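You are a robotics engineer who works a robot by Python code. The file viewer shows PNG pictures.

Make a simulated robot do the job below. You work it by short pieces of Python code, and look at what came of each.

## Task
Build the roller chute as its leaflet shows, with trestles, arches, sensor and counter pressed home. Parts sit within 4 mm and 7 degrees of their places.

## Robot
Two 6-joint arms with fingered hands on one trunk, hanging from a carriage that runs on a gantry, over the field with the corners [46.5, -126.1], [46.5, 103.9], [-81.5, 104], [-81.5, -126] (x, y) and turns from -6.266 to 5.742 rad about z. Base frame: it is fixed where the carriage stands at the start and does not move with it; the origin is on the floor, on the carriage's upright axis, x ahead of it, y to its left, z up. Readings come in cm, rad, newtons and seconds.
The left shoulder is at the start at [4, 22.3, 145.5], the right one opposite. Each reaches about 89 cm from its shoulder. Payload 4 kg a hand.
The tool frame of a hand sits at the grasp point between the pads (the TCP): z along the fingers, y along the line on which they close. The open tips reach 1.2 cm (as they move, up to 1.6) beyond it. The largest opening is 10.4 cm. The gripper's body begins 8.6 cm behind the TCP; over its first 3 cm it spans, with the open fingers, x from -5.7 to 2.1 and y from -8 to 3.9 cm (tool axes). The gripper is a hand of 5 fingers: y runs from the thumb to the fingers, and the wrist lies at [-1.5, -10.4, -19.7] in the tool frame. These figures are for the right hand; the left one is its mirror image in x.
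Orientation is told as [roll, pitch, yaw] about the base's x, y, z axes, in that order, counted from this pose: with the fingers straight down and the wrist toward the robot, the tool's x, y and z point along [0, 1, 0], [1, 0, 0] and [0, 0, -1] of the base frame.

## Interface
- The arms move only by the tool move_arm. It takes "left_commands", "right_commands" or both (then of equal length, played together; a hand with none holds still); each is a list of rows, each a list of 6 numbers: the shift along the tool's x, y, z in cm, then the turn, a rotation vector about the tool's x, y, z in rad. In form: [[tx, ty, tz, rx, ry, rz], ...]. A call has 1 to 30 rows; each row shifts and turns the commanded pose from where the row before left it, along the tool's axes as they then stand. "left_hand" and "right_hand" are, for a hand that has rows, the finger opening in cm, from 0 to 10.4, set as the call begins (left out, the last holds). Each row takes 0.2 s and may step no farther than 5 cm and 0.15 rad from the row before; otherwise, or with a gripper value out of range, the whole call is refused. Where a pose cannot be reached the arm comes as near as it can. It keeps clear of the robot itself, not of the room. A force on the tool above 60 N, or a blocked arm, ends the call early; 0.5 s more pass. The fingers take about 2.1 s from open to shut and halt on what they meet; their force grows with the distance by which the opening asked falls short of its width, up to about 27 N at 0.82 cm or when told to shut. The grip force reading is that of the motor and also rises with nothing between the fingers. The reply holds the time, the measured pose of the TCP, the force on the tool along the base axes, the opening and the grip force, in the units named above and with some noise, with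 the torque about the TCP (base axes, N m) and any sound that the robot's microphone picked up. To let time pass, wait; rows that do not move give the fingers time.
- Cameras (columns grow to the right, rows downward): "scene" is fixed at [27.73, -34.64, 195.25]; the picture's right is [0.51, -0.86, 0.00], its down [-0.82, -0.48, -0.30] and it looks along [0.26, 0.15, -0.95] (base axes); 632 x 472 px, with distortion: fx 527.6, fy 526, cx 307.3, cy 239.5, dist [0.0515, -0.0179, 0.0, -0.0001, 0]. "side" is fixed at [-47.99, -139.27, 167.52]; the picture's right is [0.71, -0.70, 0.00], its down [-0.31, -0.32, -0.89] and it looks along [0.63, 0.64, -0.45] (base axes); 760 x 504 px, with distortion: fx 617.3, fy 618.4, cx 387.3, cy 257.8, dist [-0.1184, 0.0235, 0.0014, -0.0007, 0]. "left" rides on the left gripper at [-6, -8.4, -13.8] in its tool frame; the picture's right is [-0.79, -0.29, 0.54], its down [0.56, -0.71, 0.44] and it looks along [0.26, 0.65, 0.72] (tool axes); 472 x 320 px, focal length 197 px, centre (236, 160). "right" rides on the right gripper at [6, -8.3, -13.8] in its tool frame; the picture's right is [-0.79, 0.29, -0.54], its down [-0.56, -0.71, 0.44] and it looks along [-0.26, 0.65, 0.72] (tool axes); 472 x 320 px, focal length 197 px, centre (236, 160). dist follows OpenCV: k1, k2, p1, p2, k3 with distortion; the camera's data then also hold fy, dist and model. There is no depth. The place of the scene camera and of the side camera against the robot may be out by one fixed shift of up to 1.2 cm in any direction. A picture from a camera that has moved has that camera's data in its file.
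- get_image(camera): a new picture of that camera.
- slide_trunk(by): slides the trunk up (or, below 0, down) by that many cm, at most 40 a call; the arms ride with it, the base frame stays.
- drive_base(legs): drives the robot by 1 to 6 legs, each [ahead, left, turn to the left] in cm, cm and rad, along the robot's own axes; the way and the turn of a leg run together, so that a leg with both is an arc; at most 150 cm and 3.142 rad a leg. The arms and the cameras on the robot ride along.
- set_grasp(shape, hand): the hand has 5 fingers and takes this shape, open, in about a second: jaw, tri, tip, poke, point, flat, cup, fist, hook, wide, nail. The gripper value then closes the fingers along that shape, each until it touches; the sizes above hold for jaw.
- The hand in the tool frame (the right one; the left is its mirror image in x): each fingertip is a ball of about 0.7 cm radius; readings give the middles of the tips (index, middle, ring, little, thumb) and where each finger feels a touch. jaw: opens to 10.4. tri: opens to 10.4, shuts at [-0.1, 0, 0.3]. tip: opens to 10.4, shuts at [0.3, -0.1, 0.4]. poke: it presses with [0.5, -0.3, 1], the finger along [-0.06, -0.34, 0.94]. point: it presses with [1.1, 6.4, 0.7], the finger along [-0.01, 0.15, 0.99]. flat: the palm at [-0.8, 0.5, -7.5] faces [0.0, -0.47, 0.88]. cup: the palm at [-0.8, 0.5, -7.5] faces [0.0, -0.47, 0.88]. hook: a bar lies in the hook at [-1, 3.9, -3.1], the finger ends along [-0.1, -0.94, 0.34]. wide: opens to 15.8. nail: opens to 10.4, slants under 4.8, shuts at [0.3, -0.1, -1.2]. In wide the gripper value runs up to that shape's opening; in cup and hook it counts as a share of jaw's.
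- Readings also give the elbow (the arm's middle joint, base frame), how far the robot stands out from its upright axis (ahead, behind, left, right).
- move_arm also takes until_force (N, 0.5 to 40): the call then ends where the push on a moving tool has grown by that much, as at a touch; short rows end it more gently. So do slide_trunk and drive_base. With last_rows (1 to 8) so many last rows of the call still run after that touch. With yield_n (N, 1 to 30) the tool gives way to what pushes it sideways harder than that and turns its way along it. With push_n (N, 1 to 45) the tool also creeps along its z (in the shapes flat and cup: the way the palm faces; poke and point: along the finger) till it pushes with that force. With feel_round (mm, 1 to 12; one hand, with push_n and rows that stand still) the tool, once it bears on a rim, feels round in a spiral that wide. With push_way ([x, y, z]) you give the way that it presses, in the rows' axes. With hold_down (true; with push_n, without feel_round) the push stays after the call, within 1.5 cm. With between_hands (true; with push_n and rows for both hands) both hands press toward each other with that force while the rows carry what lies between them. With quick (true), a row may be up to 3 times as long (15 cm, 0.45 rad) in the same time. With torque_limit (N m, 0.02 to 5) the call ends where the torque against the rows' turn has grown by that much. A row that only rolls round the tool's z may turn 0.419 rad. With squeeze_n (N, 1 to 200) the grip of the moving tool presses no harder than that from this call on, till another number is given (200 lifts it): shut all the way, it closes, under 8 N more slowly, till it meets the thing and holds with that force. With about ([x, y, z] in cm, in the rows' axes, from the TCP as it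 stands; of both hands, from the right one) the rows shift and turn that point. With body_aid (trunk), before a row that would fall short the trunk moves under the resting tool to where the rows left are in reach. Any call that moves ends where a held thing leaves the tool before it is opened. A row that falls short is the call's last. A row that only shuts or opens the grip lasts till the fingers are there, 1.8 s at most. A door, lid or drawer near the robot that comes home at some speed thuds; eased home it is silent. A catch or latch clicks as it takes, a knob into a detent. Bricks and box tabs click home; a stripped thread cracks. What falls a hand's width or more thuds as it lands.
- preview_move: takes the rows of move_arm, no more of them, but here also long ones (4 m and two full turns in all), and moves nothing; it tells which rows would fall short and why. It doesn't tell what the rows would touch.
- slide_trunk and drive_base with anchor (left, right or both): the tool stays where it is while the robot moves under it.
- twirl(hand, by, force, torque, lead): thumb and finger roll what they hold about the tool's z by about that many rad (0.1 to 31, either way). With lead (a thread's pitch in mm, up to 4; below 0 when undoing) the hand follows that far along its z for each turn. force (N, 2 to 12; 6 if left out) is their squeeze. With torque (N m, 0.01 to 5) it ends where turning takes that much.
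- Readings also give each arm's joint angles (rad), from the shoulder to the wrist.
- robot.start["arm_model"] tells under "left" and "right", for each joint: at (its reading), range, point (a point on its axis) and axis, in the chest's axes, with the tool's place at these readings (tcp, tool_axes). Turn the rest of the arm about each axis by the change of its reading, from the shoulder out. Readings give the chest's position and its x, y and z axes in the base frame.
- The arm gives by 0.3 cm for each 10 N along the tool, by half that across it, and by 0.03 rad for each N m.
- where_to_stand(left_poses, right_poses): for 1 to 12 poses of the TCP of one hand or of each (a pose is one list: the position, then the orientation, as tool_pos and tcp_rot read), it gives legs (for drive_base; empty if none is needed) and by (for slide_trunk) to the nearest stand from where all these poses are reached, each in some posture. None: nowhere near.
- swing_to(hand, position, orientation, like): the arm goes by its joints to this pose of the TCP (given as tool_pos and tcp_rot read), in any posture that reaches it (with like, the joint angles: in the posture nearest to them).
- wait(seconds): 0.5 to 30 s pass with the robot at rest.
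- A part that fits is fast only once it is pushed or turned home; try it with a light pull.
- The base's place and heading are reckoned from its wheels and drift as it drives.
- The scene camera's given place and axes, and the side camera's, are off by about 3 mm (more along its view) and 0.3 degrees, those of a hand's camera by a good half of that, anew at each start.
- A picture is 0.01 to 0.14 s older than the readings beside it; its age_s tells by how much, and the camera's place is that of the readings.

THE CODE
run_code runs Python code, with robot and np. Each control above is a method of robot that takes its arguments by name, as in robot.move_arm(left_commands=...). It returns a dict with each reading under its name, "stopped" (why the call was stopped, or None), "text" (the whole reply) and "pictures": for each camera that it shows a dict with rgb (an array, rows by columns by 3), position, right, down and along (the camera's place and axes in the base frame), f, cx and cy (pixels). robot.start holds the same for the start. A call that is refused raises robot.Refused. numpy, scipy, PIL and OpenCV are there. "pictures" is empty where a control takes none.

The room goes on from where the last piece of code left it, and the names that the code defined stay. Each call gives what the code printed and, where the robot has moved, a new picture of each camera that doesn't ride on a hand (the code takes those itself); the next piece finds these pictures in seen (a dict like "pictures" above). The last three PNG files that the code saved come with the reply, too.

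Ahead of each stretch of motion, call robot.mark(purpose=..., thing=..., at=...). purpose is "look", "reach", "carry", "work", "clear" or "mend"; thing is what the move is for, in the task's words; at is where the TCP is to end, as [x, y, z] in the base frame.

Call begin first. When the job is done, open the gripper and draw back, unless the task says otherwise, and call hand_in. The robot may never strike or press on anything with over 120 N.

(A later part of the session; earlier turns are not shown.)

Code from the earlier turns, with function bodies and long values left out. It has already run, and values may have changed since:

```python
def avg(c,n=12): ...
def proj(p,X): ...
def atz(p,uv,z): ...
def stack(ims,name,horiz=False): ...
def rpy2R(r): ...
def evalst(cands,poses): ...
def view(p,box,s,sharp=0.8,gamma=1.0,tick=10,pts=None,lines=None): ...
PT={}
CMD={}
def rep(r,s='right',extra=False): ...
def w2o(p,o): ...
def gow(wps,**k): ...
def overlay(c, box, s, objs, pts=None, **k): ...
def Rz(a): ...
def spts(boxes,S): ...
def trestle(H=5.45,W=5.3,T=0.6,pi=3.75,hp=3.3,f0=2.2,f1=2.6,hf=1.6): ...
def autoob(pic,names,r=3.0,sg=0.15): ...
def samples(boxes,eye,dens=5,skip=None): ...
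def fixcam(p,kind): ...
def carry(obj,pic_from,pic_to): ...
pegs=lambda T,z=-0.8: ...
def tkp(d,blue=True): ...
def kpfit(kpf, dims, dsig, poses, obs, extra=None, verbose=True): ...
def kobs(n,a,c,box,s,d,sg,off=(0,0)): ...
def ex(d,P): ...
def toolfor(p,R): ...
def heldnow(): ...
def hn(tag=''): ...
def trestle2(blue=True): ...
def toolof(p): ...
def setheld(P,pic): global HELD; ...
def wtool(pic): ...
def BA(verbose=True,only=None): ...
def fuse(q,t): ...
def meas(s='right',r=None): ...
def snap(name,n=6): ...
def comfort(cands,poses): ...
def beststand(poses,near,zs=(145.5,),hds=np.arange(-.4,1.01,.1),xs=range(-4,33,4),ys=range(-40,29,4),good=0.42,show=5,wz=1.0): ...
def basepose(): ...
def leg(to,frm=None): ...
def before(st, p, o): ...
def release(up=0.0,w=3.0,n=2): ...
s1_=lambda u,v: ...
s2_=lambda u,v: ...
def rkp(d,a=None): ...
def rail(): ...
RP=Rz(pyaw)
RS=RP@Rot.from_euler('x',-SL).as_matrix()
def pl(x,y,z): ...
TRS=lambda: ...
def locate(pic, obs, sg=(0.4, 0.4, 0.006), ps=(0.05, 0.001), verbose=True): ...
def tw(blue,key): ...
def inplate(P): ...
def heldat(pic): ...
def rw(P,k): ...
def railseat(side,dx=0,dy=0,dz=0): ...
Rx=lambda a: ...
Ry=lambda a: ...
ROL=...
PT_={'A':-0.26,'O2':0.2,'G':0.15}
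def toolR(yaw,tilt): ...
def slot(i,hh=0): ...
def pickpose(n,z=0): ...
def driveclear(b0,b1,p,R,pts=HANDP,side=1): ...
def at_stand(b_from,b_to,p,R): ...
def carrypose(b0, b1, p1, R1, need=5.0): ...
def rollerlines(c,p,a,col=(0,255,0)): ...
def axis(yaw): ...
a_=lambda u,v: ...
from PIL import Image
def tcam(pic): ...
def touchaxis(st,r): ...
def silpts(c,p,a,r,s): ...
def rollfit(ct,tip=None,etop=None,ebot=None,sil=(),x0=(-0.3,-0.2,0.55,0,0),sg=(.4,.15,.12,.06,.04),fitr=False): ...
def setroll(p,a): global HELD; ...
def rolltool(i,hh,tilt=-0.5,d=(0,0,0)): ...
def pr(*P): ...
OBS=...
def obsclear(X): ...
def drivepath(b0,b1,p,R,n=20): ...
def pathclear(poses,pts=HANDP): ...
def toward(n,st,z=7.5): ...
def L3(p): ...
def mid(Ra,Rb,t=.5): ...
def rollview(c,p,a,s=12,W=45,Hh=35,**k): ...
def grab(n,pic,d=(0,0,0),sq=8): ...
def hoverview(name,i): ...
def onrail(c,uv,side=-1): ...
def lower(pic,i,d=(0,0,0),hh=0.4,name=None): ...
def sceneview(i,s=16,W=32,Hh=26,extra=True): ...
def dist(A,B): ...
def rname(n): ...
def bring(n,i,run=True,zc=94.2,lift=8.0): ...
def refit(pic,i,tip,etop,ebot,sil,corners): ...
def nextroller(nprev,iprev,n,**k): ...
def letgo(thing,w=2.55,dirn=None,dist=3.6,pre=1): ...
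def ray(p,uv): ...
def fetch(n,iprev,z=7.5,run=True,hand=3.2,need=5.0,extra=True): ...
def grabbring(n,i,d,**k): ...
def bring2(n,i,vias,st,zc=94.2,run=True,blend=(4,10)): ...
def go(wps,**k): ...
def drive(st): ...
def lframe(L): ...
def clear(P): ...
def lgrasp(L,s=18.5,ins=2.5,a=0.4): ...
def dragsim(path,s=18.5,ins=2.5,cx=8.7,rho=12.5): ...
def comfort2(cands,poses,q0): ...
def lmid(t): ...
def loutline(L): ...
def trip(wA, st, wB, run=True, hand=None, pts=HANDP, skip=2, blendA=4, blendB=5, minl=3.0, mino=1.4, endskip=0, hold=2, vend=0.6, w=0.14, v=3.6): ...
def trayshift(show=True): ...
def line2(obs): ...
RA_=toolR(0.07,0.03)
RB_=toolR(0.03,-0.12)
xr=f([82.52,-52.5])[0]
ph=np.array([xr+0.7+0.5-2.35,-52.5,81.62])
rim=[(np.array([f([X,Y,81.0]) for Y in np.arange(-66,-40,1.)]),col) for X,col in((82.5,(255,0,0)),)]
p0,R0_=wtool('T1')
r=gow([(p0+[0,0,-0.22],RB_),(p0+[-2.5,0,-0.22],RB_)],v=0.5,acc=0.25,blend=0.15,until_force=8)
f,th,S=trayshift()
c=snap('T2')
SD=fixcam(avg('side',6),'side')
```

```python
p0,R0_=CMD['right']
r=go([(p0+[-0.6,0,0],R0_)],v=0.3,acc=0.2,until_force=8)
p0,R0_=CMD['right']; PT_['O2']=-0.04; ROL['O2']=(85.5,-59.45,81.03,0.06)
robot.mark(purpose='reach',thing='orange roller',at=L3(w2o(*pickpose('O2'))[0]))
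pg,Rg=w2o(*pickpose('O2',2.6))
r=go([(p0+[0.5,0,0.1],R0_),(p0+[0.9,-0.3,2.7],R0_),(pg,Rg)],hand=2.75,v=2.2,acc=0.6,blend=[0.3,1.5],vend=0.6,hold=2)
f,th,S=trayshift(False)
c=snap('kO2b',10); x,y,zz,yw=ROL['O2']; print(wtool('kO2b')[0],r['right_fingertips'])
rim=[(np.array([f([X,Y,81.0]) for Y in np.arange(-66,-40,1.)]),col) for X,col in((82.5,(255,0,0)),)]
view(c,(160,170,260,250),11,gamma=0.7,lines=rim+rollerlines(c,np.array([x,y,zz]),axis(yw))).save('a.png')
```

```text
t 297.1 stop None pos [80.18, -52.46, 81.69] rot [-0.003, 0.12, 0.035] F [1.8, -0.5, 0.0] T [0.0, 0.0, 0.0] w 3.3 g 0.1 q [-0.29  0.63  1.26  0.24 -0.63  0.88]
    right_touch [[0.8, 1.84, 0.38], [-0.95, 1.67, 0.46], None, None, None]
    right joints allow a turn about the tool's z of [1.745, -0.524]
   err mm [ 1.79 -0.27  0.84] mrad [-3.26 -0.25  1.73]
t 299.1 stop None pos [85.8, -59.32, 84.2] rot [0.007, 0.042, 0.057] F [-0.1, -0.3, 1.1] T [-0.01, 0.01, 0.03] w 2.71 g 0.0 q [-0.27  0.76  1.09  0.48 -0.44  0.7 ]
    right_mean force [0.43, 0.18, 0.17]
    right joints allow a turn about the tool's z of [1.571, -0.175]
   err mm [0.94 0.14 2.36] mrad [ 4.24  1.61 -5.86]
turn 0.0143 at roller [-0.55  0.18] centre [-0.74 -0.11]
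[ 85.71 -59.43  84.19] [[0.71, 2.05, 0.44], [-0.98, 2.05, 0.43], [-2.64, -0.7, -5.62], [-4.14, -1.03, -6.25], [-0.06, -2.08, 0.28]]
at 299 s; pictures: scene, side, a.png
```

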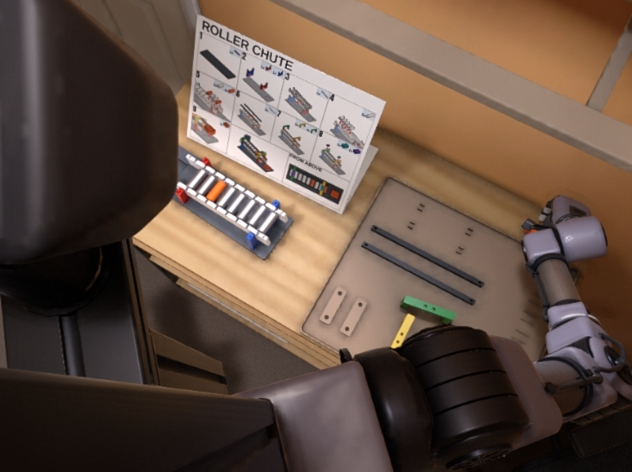

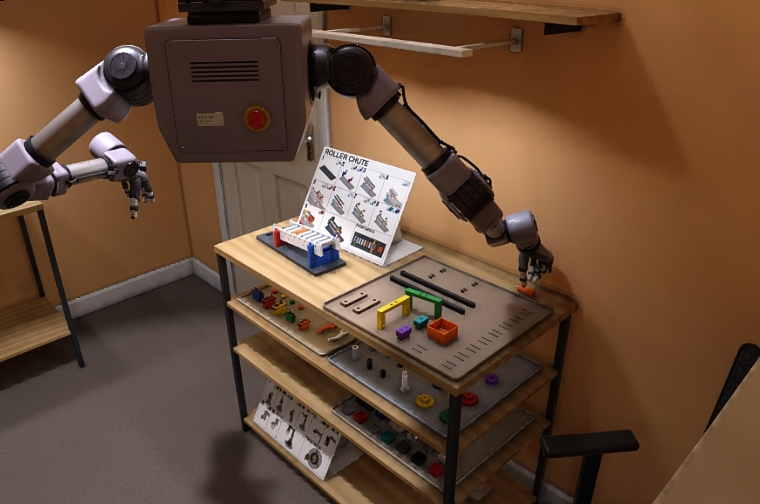

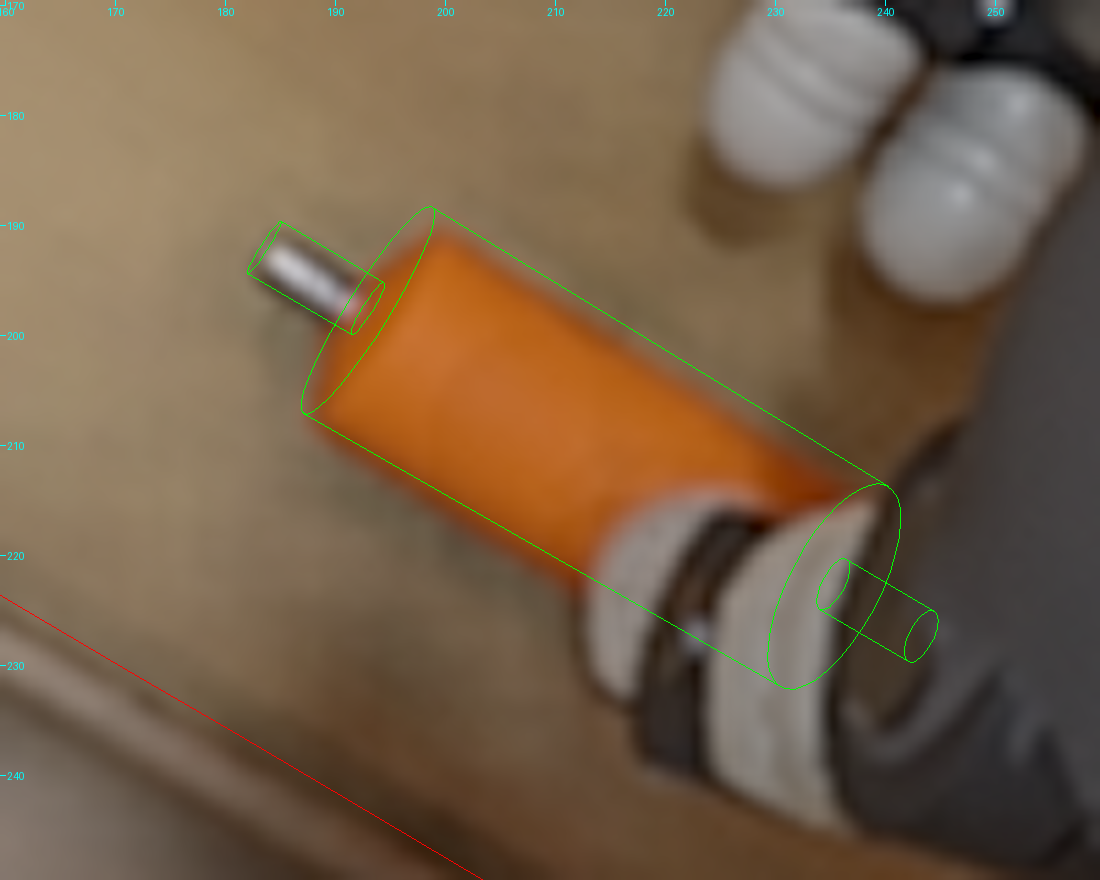

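```python
CMD['right']=w2o(*wtool('kO2b')); R=toolR(0.055,-0.03); pc_=np.array([85.35,-59.53,81.03])
p=pc_-R@np.array([-0.2,-0.05,0.4])
r=gow([(p+[0,0,2.2],R),(p,R)],v=0.6,acc=0.4,blend=0.4,until_force=3); print(r.get('right_touch'))
r=robot.move_arm(right_commands=[[0]*6],right_hand=0.0,squeeze_n=9); rep(r)
T=r['right_touch']; setroll([-0.2,(T[0][1]+T[1][1])/4+T[4][1]/2,0.42],[1,0.0,0])
p0,R0_=CMD['right']; st=[10,-27,1.2]; P1=w2o(*rolltool(9,2.2))
RA_=mid(R0_,Rz(-0.4)@P1[1],.5)
wA=[(p0+[-1,0.5,7.5],R0_),(np.array([66.4,-36,94.3]),RA_)]
def wB(p,R): return [(np.array([56.3,5,94.0]),mid(R,P1[1],.8)),(P1[0]+[0,-0.5,3],P1[1]),P1]
trip(wA,st,wB,run=False,skip=5,endskip=3)
```

```text
t 301.2 stop None pos [85.58, -59.21, 81.31] rot [0.002, 0.029, 0.057] F [0.4, 0.8, 2.6] T [0.01, -0.07, 0.07] w 2.66 g 0.2 q [-0.19  0.69  0.95  0.47 -0.37  0.61]
    right_touch [[1.05, 2.08, 1.22], [-1.09, 1.92, 1.21], None, None, None]
    right joints allow a turn about the tool's z of [1.396, 0.0]
   err mm [ 1.09  0.22 -1.31] mrad [ 2.56 -1.34 -0.35]
[[1.05, 2.08, 1.22], [-1.09, 1.92, 1.21], None, None, None]
t 302.4 stop None pos [85.54, -59.21, 81.33] rot [0.0, 0.029, 0.057] F [0.1, 0.5, 2.4] T [0.05, -0.06, 0.02] w 1.49 g 8.5 q [-0.19  0.69  0.95  0.47 -0.37  0.61]
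    right_mean force [0.99, 0.57, 2.44]
    right_touch [[0.89, 1.12, 0.77], [-0.92, 0.79, 0.39], None, None, [-0.03, -1.12, 0.34]]
    right joints allow a turn about the tool's z of [1.396, 0.0]
after drive [ 57.9  -10.77  94.3 ] rows 13 10 ik 0.0 0.0 [-0.59  0.01  0.78  0.06 -1.57 -0.33] [ 0.63  0.9   2.05  0.43 -0.4   1.07] step 0.23 clear ((10.8, 'green'), np.float64(7.5)) ((2.4, 'chuteH'), np.float64(6.4)) ((2.3, 'chuteH'), np.float64(10.0))
at 302 s; pictures: scene, side
```

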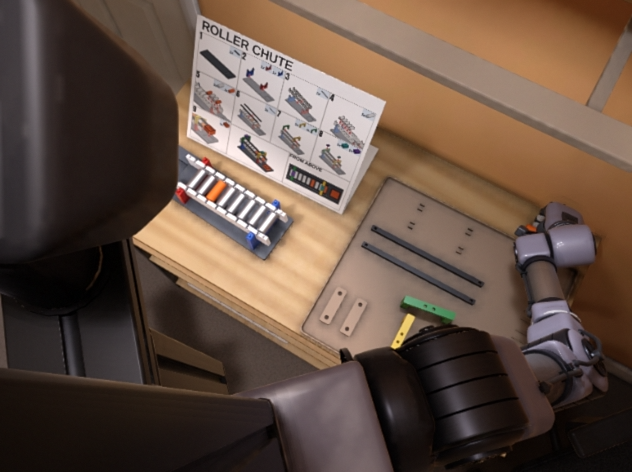

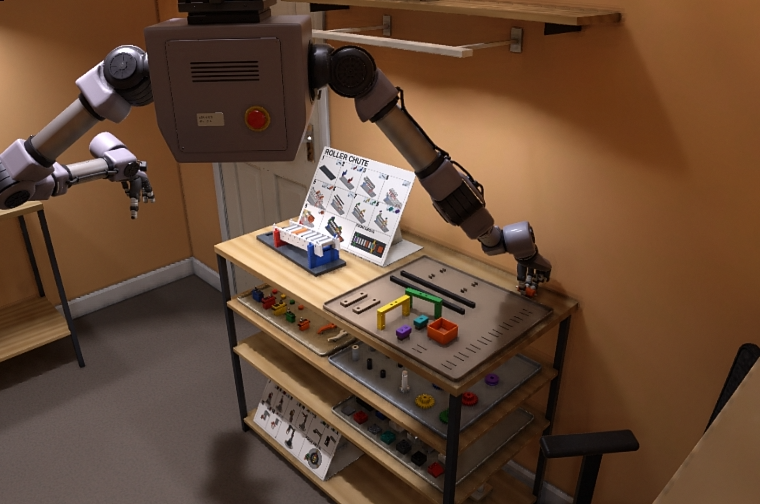

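```python
robot.mark(purpose='carry',thing='orange roller',at=L3(w2o(*rolltool(9,0.5))[0]))
setroll([-0.3,-0.15,0.35],[1,0.01,0]); P1=w2o(*rolltool(9,2.2))
r=trip(wA,st,wB,skip=5,endskip=3); print(r.get('right_touch'))
c=hoverview('O22',9)
```

```text
after drive [ 57.9  -10.77  94.3 ] rows 13 10 ik 0.0 0.0 [-0.59  0.01  0.78  0.06 -1.57 -0.33] [ 0.63  0.9   2.05  0.43 -0.4   1.07] step 0.23 clear ((10.8, 'green'), np.float64(7.5)) ((2.4, 'chuteH'), np.float64(6.4)) ((2.3, 'chuteH'), np.float64(10.0))
t 305.4 stop None pos [66.36, -36.03, 93.96] rot [-0.067, 0.264, 0.568] F [-0.4, 0.1, 0.1] T [-0.01, 0.02, 0.0] w 1.3 g 9.1 q [-0.36  0.42  2.04  0.18 -1.32  0.41]
    right_touch [[0.65, 0.94, 0.46], [-0.96, 0.81, 0.3], None, None, [0.04, -1.06, 0.32]]
    right joints allow a turn about the tool's z of [1.571, -1.92]
   err mm [-0.55 -0.06 -2.88] mrad [-1.19 -4.63  3.79]
t 307.2 stop None pos [57.94, -10.87, 93.97] rot [-0.068, 0.263, 0.97] F [-0.8, -0.2, -0.3] T [0.0, -0.03, 0.0] w 1.3 g 9.7 q [-0.36  0.42  2.04  0.18 -1.32  0.41]
    right_touch [[0.71, 0.89, 0.43], [-1.01, 0.74, 0.37], None, None, [-0.03, -1.08, 0.34]]
base [ 10.28 -26.81   1.2 ]
t 309.8 stop None pos [56.24, 15.05, 88.83] rot [-0.001, 0.501, 1.514] F [-0.8, -0.6, -0.8] T [0.03, 0.0, 0.02] w 1.3 g 9.4 q [ 0.63  0.01  0.78  0.05 -1.27 -0.33]
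    right_mean force [0.23, 0.3, -0.13]
    right_touch [[0.68, 0.89, 0.42], [-1.03, 0.83, 0.42], None, None, [-0.05, -1.08, 0.31]]
    right joints allow a turn about the tool's z of [1.222, -0.349]
   err mm [-1.    1.25 -0.41] mrad [-1.23 -4.26 -1.03]
[[0.68, 0.89, 0.42], [-1.03, 0.83, 0.42], None, None, [-0.05, -1.08, 0.31]]
rel slot [-0.11  0.34  2.15] axis [-1.  0. -0.]
at 310 s; pictures: scene, side, a.png
```

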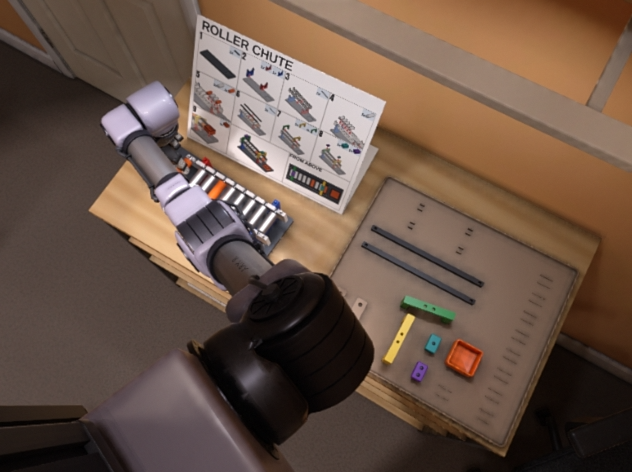

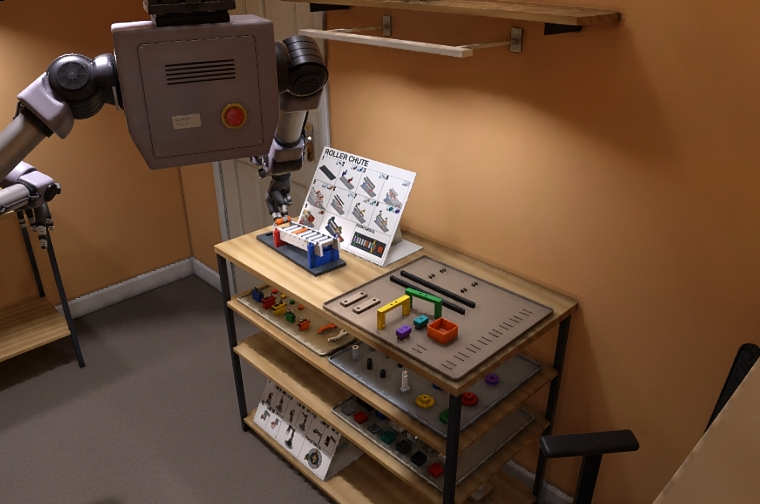

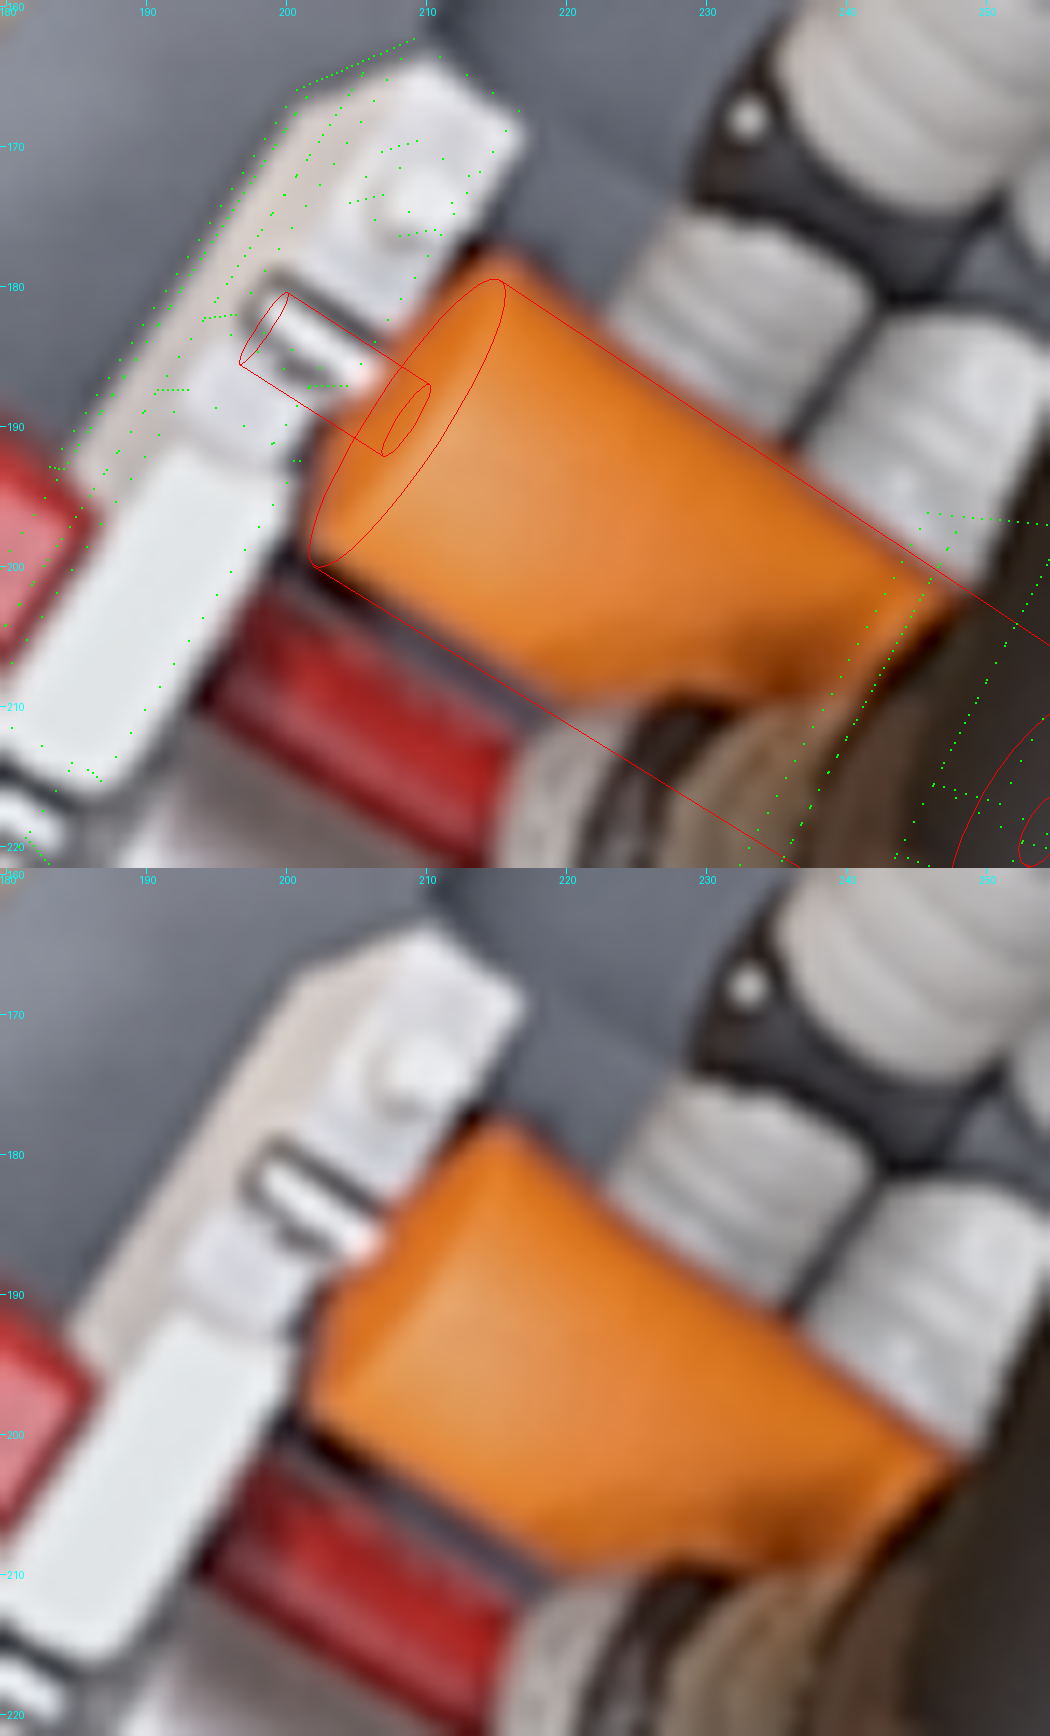

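```python
d=refit('O22',9,(197.7,181.2),(216,177.5),(201.3,198.7),[(223,183),(236,192),(247,200.7),(205,201),(218,209.5)],[(200.7,194),(191.7,190.3),(186.7,216.7)])
c=lower('O22',9,d+[-0.03,0.0,0],hh=0.5); sceneview(9,s=10)
view(c,(180,160,255,222),10,gamma=0.8).save('a.png')
```

```text
centre [-0.2  -0.09  0.37] axis [ 1.    0.03 -0.01] r 1.0 pl 3.52 res [ 0.6  0.  -1.1  0.7  0.  -0.6  1.   1.1 -0.4  0.5  0.6]
corners [[0.48, 8.86, -0.41], [-0.38, 8.81, -0.55], [0.49, 8.06, 0.18]] d [ 0.05 -0.13] [0.   0.07]
rel slot [-0.2   0.38  2.1 ] axis [-1.    0.02 -0.  ]
t 311.2 stop None pos [56.55, 14.64, 87.25] rot [0.013, 0.499, 1.541] F [1.5, 1.6, 2.0] T [0.0, 0.03, -0.01] w 1.23 g 8.8 q [ 0.65  0.02  0.7   0.08 -1.21 -0.37]
    right_touch [[0.76, 0.97, 0.41], [-0.9, 0.77, 0.34], None, None, [0.05, -1.19, 0.56]]
    right joints allow a turn about the tool's z of [1.047, -0.175]
   err mm [2.08 1.03 0.69] mrad [2.38 8.18 1.51]
rel slot [0.22 0.03 0.56] axis [-1.   -0.    0.01]
at 311 s; pictures: scene, side, c.png, b.png, a.png
```

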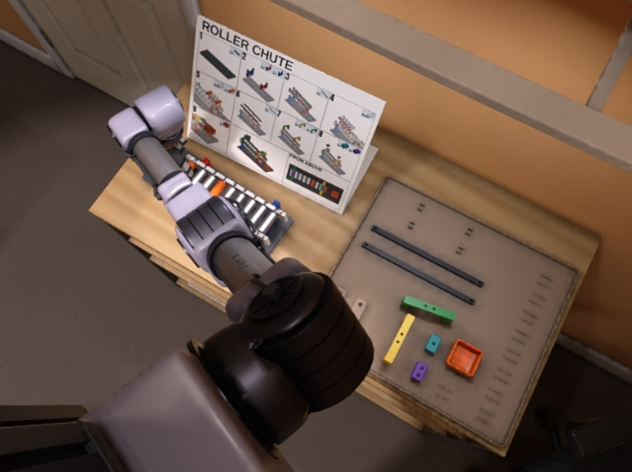

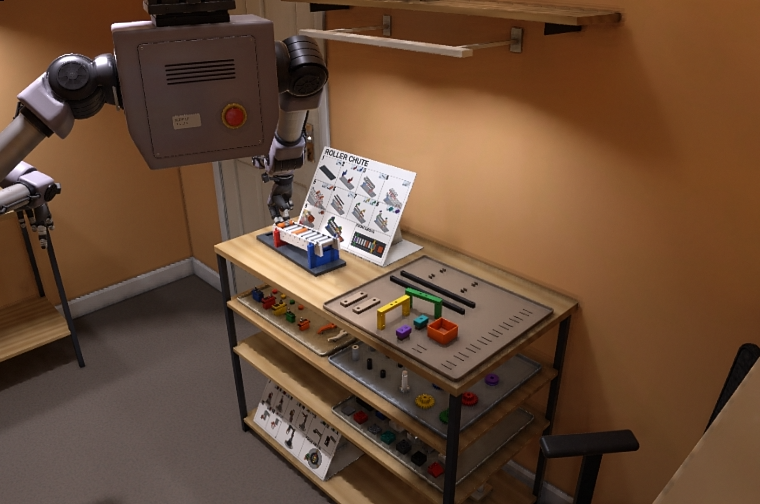

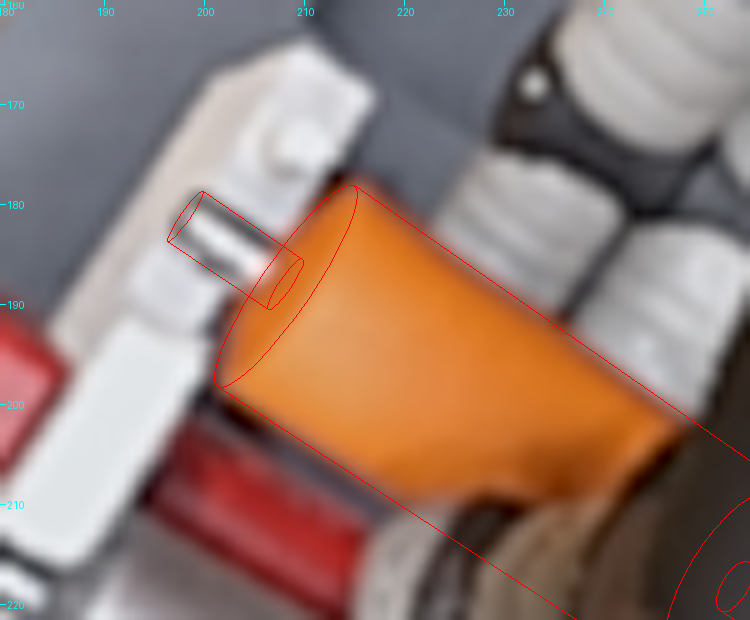

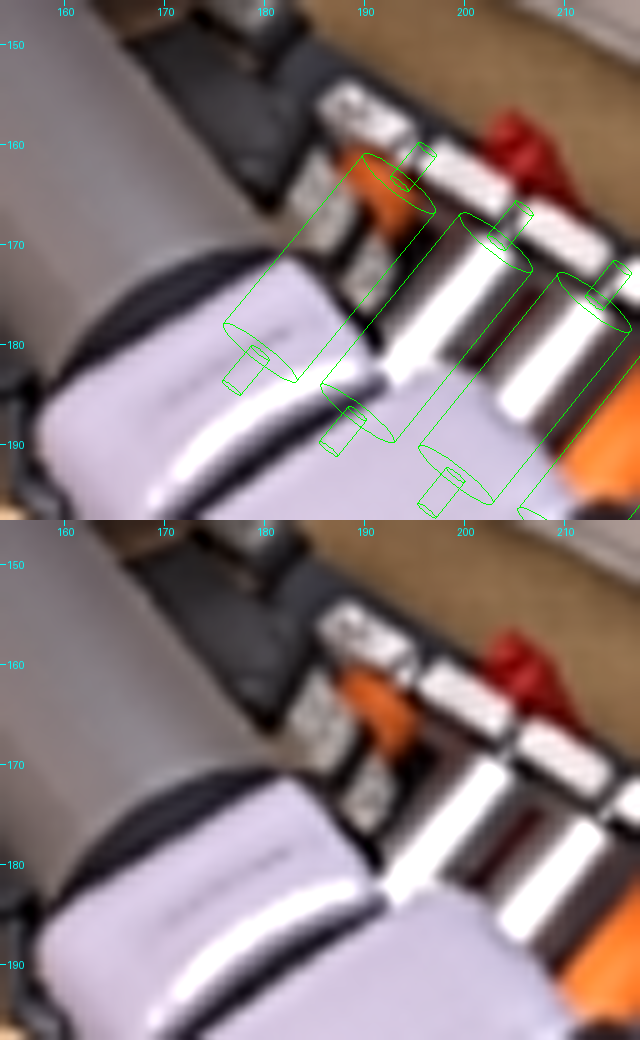

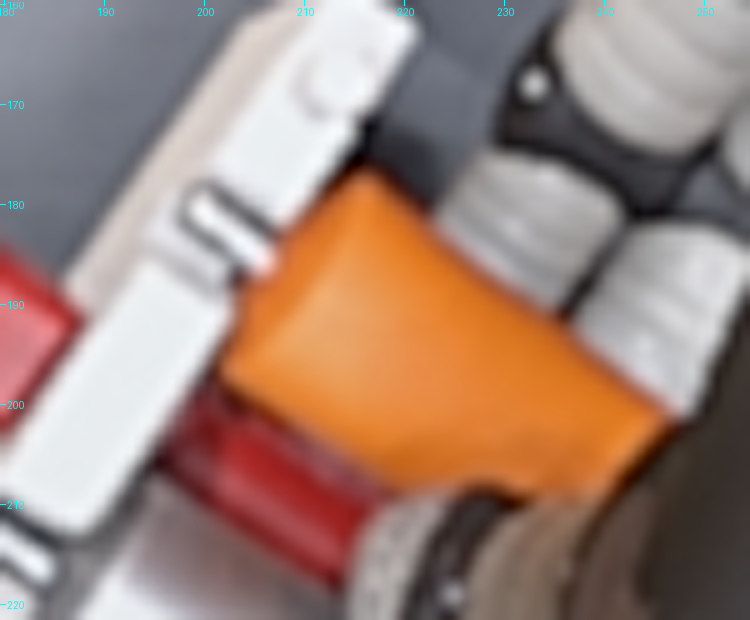

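```python
letgo('orange roller'); c=snap('O24'); imA=rollview(c,slot(9,0),RP[:,0],s=10,W=60,Hh=45,gamma=0.8); imA.save('a.png')
SC=fixcam(avg('scene',12),'scene'); SD=fixcam(avg('side',12),'side')
view(SC,(350,205,500,320),8,gamma=.7).save('b.png')
view(SD,(380,255,490,320),11,gamma=.6).save('c.png')
print({k:v for k,v in PT.items()} if isinstance(PT,dict) else PT)
```

```text
t 313.7 stop None pos [56.54, 15.65, 90.58] rot [0.013, 0.499, 1.541] F [-0.1, 0.2, 0.7] T [0.0, -0.04, -0.01] w 2.55 g 0.0 q [ 0.64  0.02  0.81  0.07 -1.32 -0.35]
    right joints allow a turn about the tool's z of [1.222, -0.349]
{'bin9': array([70.79, 12.73, 88.07]), 'fa1': array([70.03, -4.27, 86.54]), 'fa2': array([ 70.48, -17.69,  86.33]), 'fa3': array([ 68.06, -17.9 ,  82.89]), 'fa4': array([67.99, -4.16, 82.67]), 'g1': array([ 57.48, -44.9 ,  86.01]), 'g2': array([ 57.76, -46.68,  86.01]), 'hBf': array([58.12, -6.93, 81.41]), 'hBn': array([52.13, -6.49, 81.41]), 'hRf': array([59.45, 12.52, 81.41]), 'hRn': array([53.46, 12.94, 81.41]), 'lBL': array([66.49, 22.51, 80.81]), 'lBR': array([ 67.21, -19.41,  80.6 ]), 'lTL': array([ 81.54,  22.63, 106.7 ]), 'lTR': array([ 82.06, -19.19, 106.72]), 'lfootR': array([ 86.19, -19.28,  80.45]), 'p1': array([ 44.63, -50.14,  83.04]), 'p2': array([ 46.23, -50.11,  83.09]), 'pkFL': array([60.12, 23.31, 81.44]), 'plFL': array([62.95, 24.18, 81.39]), 'plFR': array([ 60.42, -10.8 ,  81.38]), 'plNR': array([ 49.03, -10.12,  81.42]), 'te': array([ 51.94, -50.1 ,  83.07]), 'y1': array([ 48.05, -43.24,  86.01]), 'y2': array([ 49.85, -43.25,  86.  ]), 'tabNL': array([38.92, 31.18, 80.  ]), 'kn': array([ 46.03, -28.01,  81.06]), 'kf': array([ 52.08, -28.03,  81.06]), 'r1L': array([ 74.04, -27.81,  84.7 ]), 'r1R': array([ 74.11, -53.27,  84.7 ]), 'r2L': array([ 79.05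, -27.77,  84.71]), 'r2R': array([ 79.1 , -53.32,  84.7 ]), 's2L': array([ 69.01, -27.84,  81.67]), 's2R': array([ 69.06, -53.3 ,  81.67]), 'pkFR': array([59.72, 17.5 , 81.41]), 'pkNR': array([53.88, 18.02, 81.41]), 'pkNL': array([54.24, 23.85, 81.41]), 'rn': array([ 46.03, -33.06,  81.06]), 'rf': array([ 52.08, -33.05,  81.06])}
at 314 s; pictures: scene, side, a.png, b.png, c.png
```

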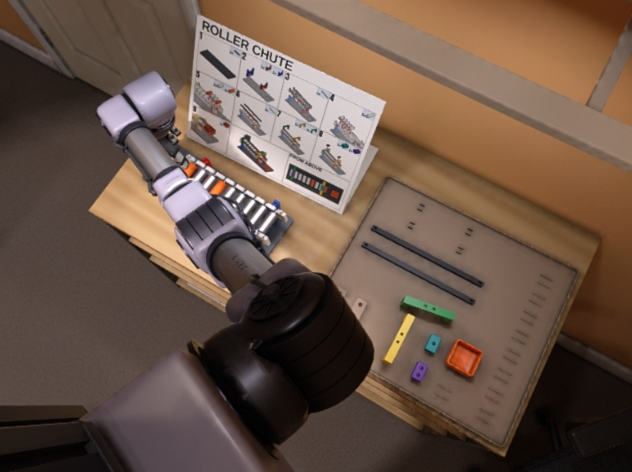

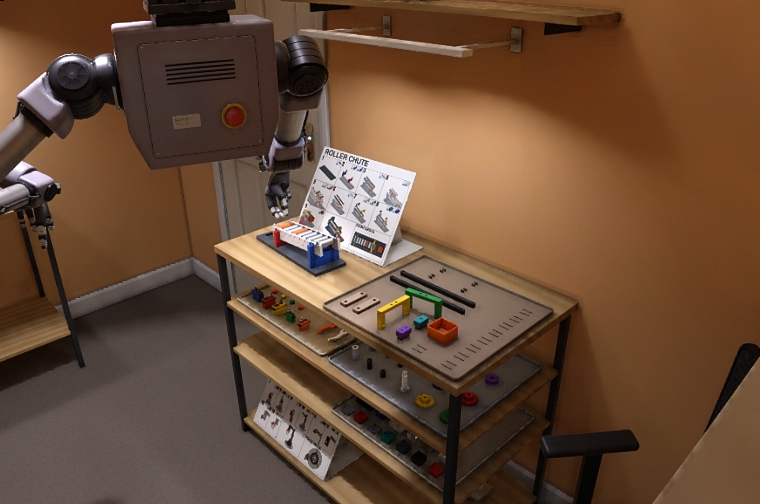

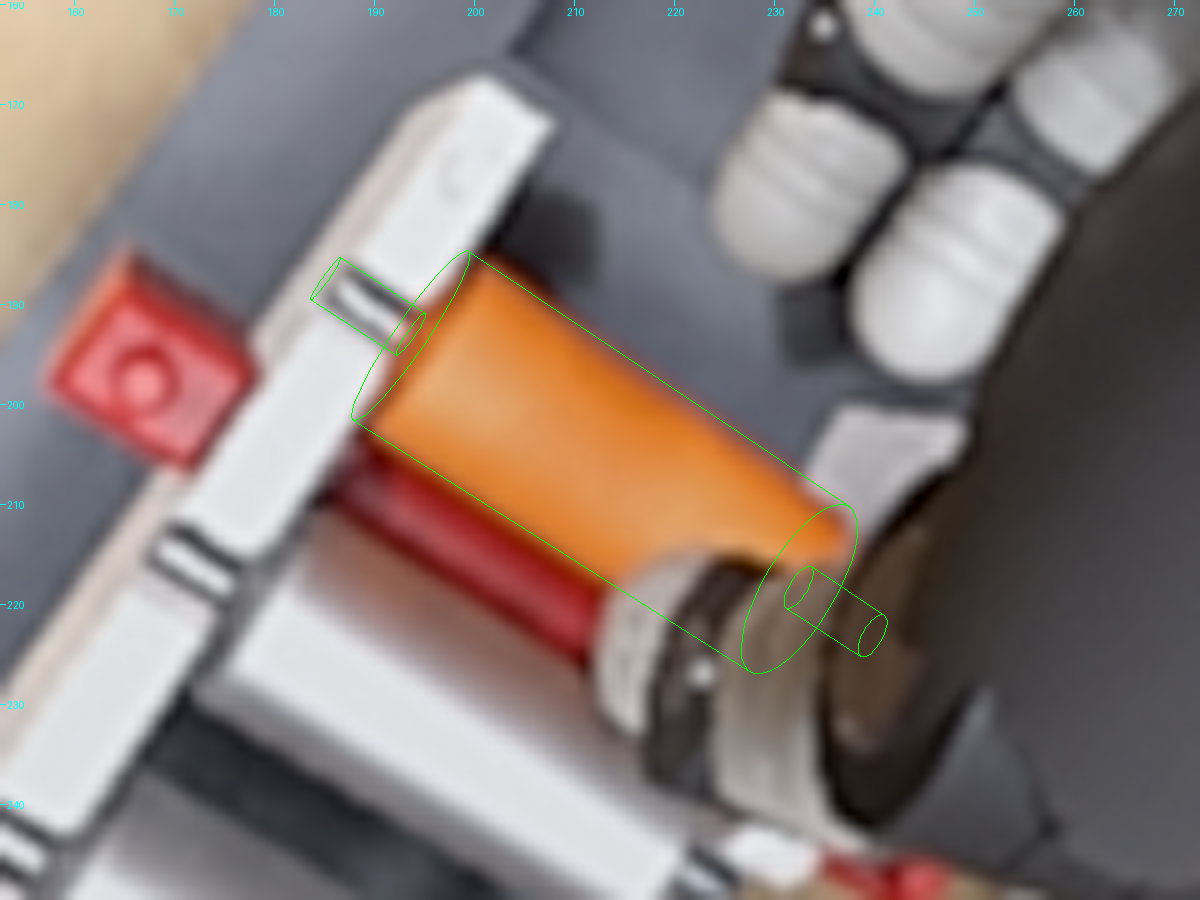

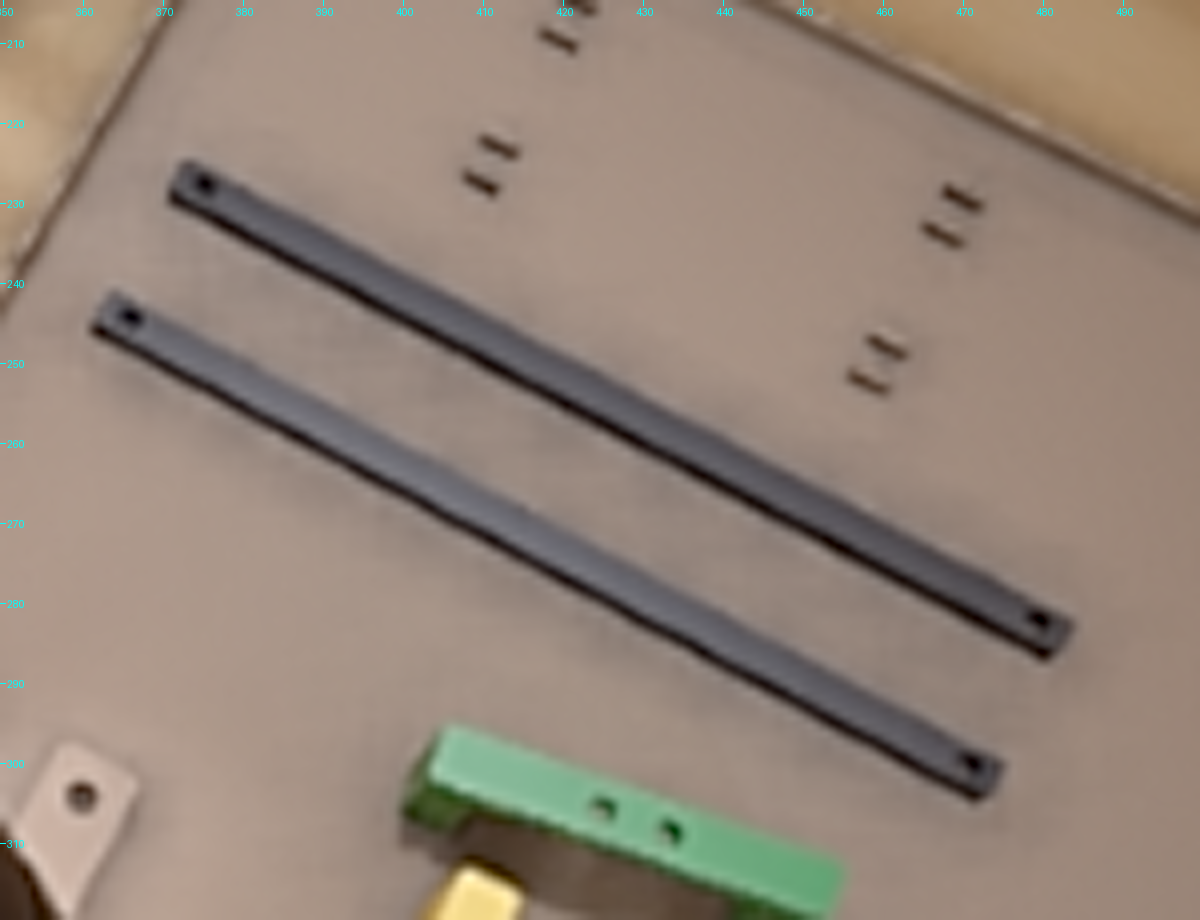

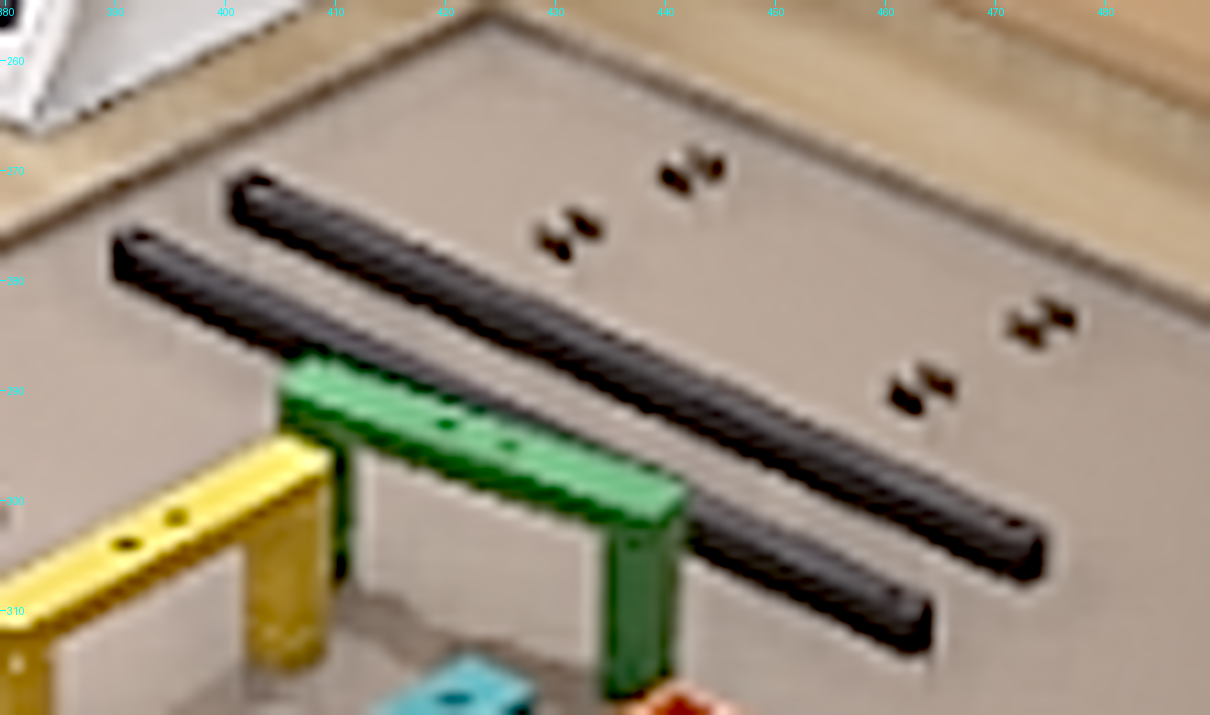

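```python
def dark(c,uv,r=2.6,it=4,sign=1):
    g=c['f32'].mean(2); u,v=uv
    for k in range(it):
        U,V=np.meshgrid(np.arange(int(u)-8,int(u)+10),np.arange(int(v)-8,int(v)+10)); A=sign*g[V,U]; d=np.hypot(U-u,V-v)
        bg=np.median(A[(d>r-.6)&(d<r+.4)]); w=np.clip(bg-A-0.25*(bg-A[d<r].min()),0,None)*np.clip(r-d,0,1); u,v=(w*U).sum()/w.sum(),(w*V).sum()/w.sum()
    return np.array([u,v])
H_={k:dark(SC,uv,2.1) for k,uv in dict(fL=(375.2,227.5),fR=(479.4,282),nL=(365.8,244),nR=(471,299.8)).items()}
W_={k:atz(SC,uv,81.62) for k,uv in H_.items()}; print(H_,W_)
STRIP={}
for n,(a,b) in dict(far=('fL','fR'),near=('nL','nR')).items():
    d=W_[a]-W_[b]; STRIP[n]=((W_[a]+W_[b])/2,np.arctan2(-d[0],d[1])); print(n,STRIP[n],np.linalg.norm(d))
f,th,S=trayshift(False)
cands=np.array([(x,y,hd,145.5) for x in range(-4,29,4) for y in range(-32,25,4) for hd in np.arange(0,1.21,.1)],float)
Rst=RS@rpy2R([0,0,0])
mp=comfort(cands,[(np.r_[STRIP[n][0][:2],z],0.0) for n in STRIP for z in(81.6,90)]+[([62,-40,94],-.05)]).min(1)
mq=comfort(cands,pr(*[(railseat(s)[0]+[0,0,z],Rst) for s in(-1,1) for z in(4.7,10)])).min(1)
A=cands[mp>0.35]; B=cands[mq>0.35]; D=dist(A,B); D0=dist(np.array([np.r_[basepose(),145.5]]),A)[0]; T=3*D+D0[:,None]
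for k in np.argsort(T.ravel())[:6]: i,j=np.unravel_index(k,T.shape); print(A[i],B[j],round(D[i,j],1))
print(np.max(np.minimum(mp,mq)),cands[np.argmax(np.minimum(mp,mq))])
```

```text
{'fL': array([375.15, 227.65]), 'fR': array([479.48, 282.07]), 'nL': array([365.94, 244.23]), 'nR': array([471.15, 300.03])} {'fL': array([ 68.08, -27.89,  81.62]), 'fR': array([ 68.46, -53.35,  81.62]), 'nL': array([ 63.58, -27.97,  81.62]), 'nR': array([ 63.94, -53.49,  81.62])}
far (array([ 68.27, -40.62,  81.62]), np.float64(0.01496928739775756)) 25.467564757675493
near (array([ 63.76, -40.73,  81.62]), np.float64(0.01411931028327832)) 25.52024863673109
turn 0.0151 at roller [-0.52  0.21] centre [-0.73 -0.1 ]
[  0.  -32.    1.  145.5] [  0.  -32.    1.2 145.5] 7.0
[ -4.  -32.    1.  145.5] [ -4.  -32.    1.2 145.5] 7.0
[ -4.  -32.    1.  145.5] [ -4.  -28.    1.1 145.5] 7.5
[ -4.  -28.    0.9 145.5] [ -4.  -28.    1.1 145.5] 7.0
[  0.  -32.    1.  145.5] [ -4.  -28.    1.1 145.5] 9.2
[  4.  -32.    1.  145.5] [  0.  -32.    1.2 145.5] 11.0
0.2812197381330058 [ -4.  -28.    1.  145.5]
at 314 s; pictures: none, as the robot has not moved
```

```python
for k in('yellow','green','teal','purple','bin'):
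    lo,hi=OBS[k]; OBS[k]=([lo[0]-0.9,lo[1]-.5,lo[2]],[hi[0]-0.6,hi[1],hi[2]])
def strippick(n,z=0):
    p,yw=STRIP[n]; R=toolR(yw,0); return np.array([p[0],p[1],81.68+z])-R@np.array([-0.1,-0.08,0]),R
Ps=[strippick('far',6),strippick('far'),strippick('near'),(np.array([62,-38,93.5]),toolR(-.03,0)),(np.array([58,-20,94.5]),toolR(-.05,0))]+[(railseat(s)[0]+[0,0,z],Rst) for s in(1,-1) for z in(9,4.7)]
cands=np.array([(x,y,hd,145.5) for x in range(-12,9,2) for y in range(-36,-11,2) for hd in np.arange(.7,1.21,.05)],float)
m=comfort(cands,pr(*Ps)); mm=m.min(1)
for k in np.argsort(-mm)[:6]: print(cands[k],m[k])
k=np.argmax(mm); M,QQ=evalst(cands[k:k+1],pr(*Ps)); print(QQ[:,0])
```

```text
[ -4.   -30.     1.05 145.5 ] [0.48 0.34 0.4  0.36 0.68 0.42 0.3  0.32 0.33]
[ -4.  -26.    1.  145.5] [0.43 0.29 0.34 0.31 0.71 0.41 0.41 0.3  0.31]
[ -4.  -28.    1.  145.5] [0.48 0.33 0.38 0.41 0.7  0.39 0.34 0.29 0.3 ]
[ -2.   -30.     1.05 145.5 ] [0.51 0.37 0.43 0.32 0.66 0.39 0.4  0.28 0.3 ]
[ -6.   -28.     1.05 145.5 ] [0.42 0.28 0.33 0.3  0.72 0.47 0.33 0.37 0.37]
[ -4.   -24.     0.95 145.5 ] [0.42 0.28 0.32 0.37 0.73 0.38 0.39 0.27 0.29]
[[-0.49  0.83  1.34  0.11 -0.63  1.44]
 [-0.29  0.66  1.04  0.02 -0.49  1.3 ]
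 [-0.43  0.65  1.21 -0.1  -0.55  1.47]
 [-0.79  1.02  1.76  0.03 -0.88  1.84]
 [-0.15  0.4   1.73 -0.21 -1.32  1.24]
 [ 0.57  0.02  0.83 -0.63 -1.23  1.24]
 [ 0.62  0.03  0.6  -0.68 -1.08  1.36]
 [ 0.46 -0.08  1.01 -0.72 -1.32  1.24]
 [ 0.48 -0.07  0.83 -0.74 -1.2   1.35]]
at 314 s; pictures: none, as the robot has not moved
```

```python
STS=[-4,-28,1.0]
p0,R0_=CMD['right']; pg,Rg=w2o(*strippick('far',5.0))
RA_=mid(R0_,Rz(0.2)@Rg,.3)
wA=[(p0+[0.5,-1.5,3.4],mid(R0_,RA_,.4)),(np.array([62,6,94.3]),RA_)]
def wB(p,R): return [(np.array([59,-22,94.0]),mid(R,Rg,.6)),(pg+[-1,1.5,3],Rg),(pg,Rg)]
trip(wA,STS,wB,run=False,blendB=[10,4])
robot.mark(purpose='reach',thing='black strip',at=L3(w2o(*strippick('far'))[0]))
r=trip(wA,STS,wB,hand=2.2,blendB=[10,4])
c=snap('s1',10); print(wtool('s1')[0],r['right_fingertips'])
SW=dict(L=13.68,W=0.6,H=1.2,py=12.735)
def strip(): return [([-SW['W'],-SW['L'],-SW['H']],[SW['W'],SW['L'],0])]
def holes(P): return [P[0]+P[1]@np.array([0,s*SW['py'],0]) for s in(1,-1)]
def circ(p,R,r): t=np.linspace(0,2*np.pi,25); return p+np.c_[r*np.cos(t),r*np.sin(t),0*t]@R.T
Pf=(STRIP['far'][0],Rz(STRIP['far'][1])); Pn=(STRIP['near'][0],Rz(STRIP['near'][1]))
overlay(c,(0,0,472,320),3,[(strip(),*Pf),(strip(),*Pn)],gamma=.6,tick=20).save('a.png')
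ims=[]
for P in(Pf,Pn):
    row=[]
    for q in holes(P):
        u,v=proj(c,q)[0]; box=(int(u-22),int(max(0,min(v-18,283))),int(u+22),int(max(0,min(v-18,283)))+36)
        if box[0]>=0: row.append(overlay(c,box,14,[(strip(),*P)],gamma=.5,lines=[(circ(q,P[1],.35),(255,0,0))]))
    stack(row,'b.png',True); ims.append(Image.open('b.png').copy())
stack(ims,'b.png')
```

```text
after drive [53.26 -6.26 94.3 ] rows 6 13 ik 0.0 0.0 [-0.47  0.01  0.92  0.04 -1.47 -0.3 ] [ 0.6   0.83  1.72  0.18 -0.61  1.37] step 0.18 clear ((3.9, 'chuteM'), np.float64(5.9)) ((2.4, 'chuteH'), np.float64(5.9)) ((2.2, 'chuteH'), np.float64(10.0))
after drive [53.26 -6.26 94.3 ] rows 6 13 ik 0.0 0.0 [-0.47  0.01  0.92  0.04 -1.47 -0.3 ] [ 0.6   0.83  1.72  0.18 -0.61  1.37] step 0.18 clear ((3.9, 'chuteM'), np.float64(5.9)) ((2.4, 'chuteH'), np.float64(5.9)) ((2.2, 'chuteH'), np.float64(10.0))
t 315.5 stop None pos [62.21, 6.04, 94.27] rot [-0.07, 0.357, 1.121] F [-0.1, 0.2, 0.4] T [0.01, -0.02, 0.02] w 2.28 g 0.1 q [ 0.27  0.2   1.47  0.12 -1.45  0.02]
    right joints allow a turn about the tool's z of [1.92, -1.396]
   err mm [ 1.49  0.63 -0.07] mrad [3.74 3.   3.94]
t 317.1 stop None pos [53.55, -6.31, 94.32] rot [-0.071, 0.355, 0.921] F [0.3, 0.1, -0.7] T [-0.02, -0.02, -0.01] w 2.28 g 0.1 q [ 0.27  0.2   1.47  0.12 -1.45  0.02]
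base [ -3.89 -28.18   1.  ]
t 321.2 stop None pos [68.37, -40.55, 86.64] rot [-0.003, 0.0, 0.017] F [0.5, -0.2, 0.1] T [0.01, -0.01, -0.01] w 2.28 g 0.1 q [-0.4   0.78  1.27  0.12 -0.61  1.3 ]
    right_mean force [0.05, -0.04, -0.12]
    right joints allow a turn about the tool's z of [1.745, -0.524]
   err mm [-1.55 -0.39 -0.11] mrad [-3.89 -0.59 -1.06]
[ 68.19 -40.56  86.67] [[0.71, 1.92, 0.38], [-1.01, 1.82, 0.37], [-2.71, -0.74, -5.45], [-4.2, -0.95, -6.22], [0.04, -1.91, 0.37]]
at 321 s; pictures: scene, side, a.png, b.png
```

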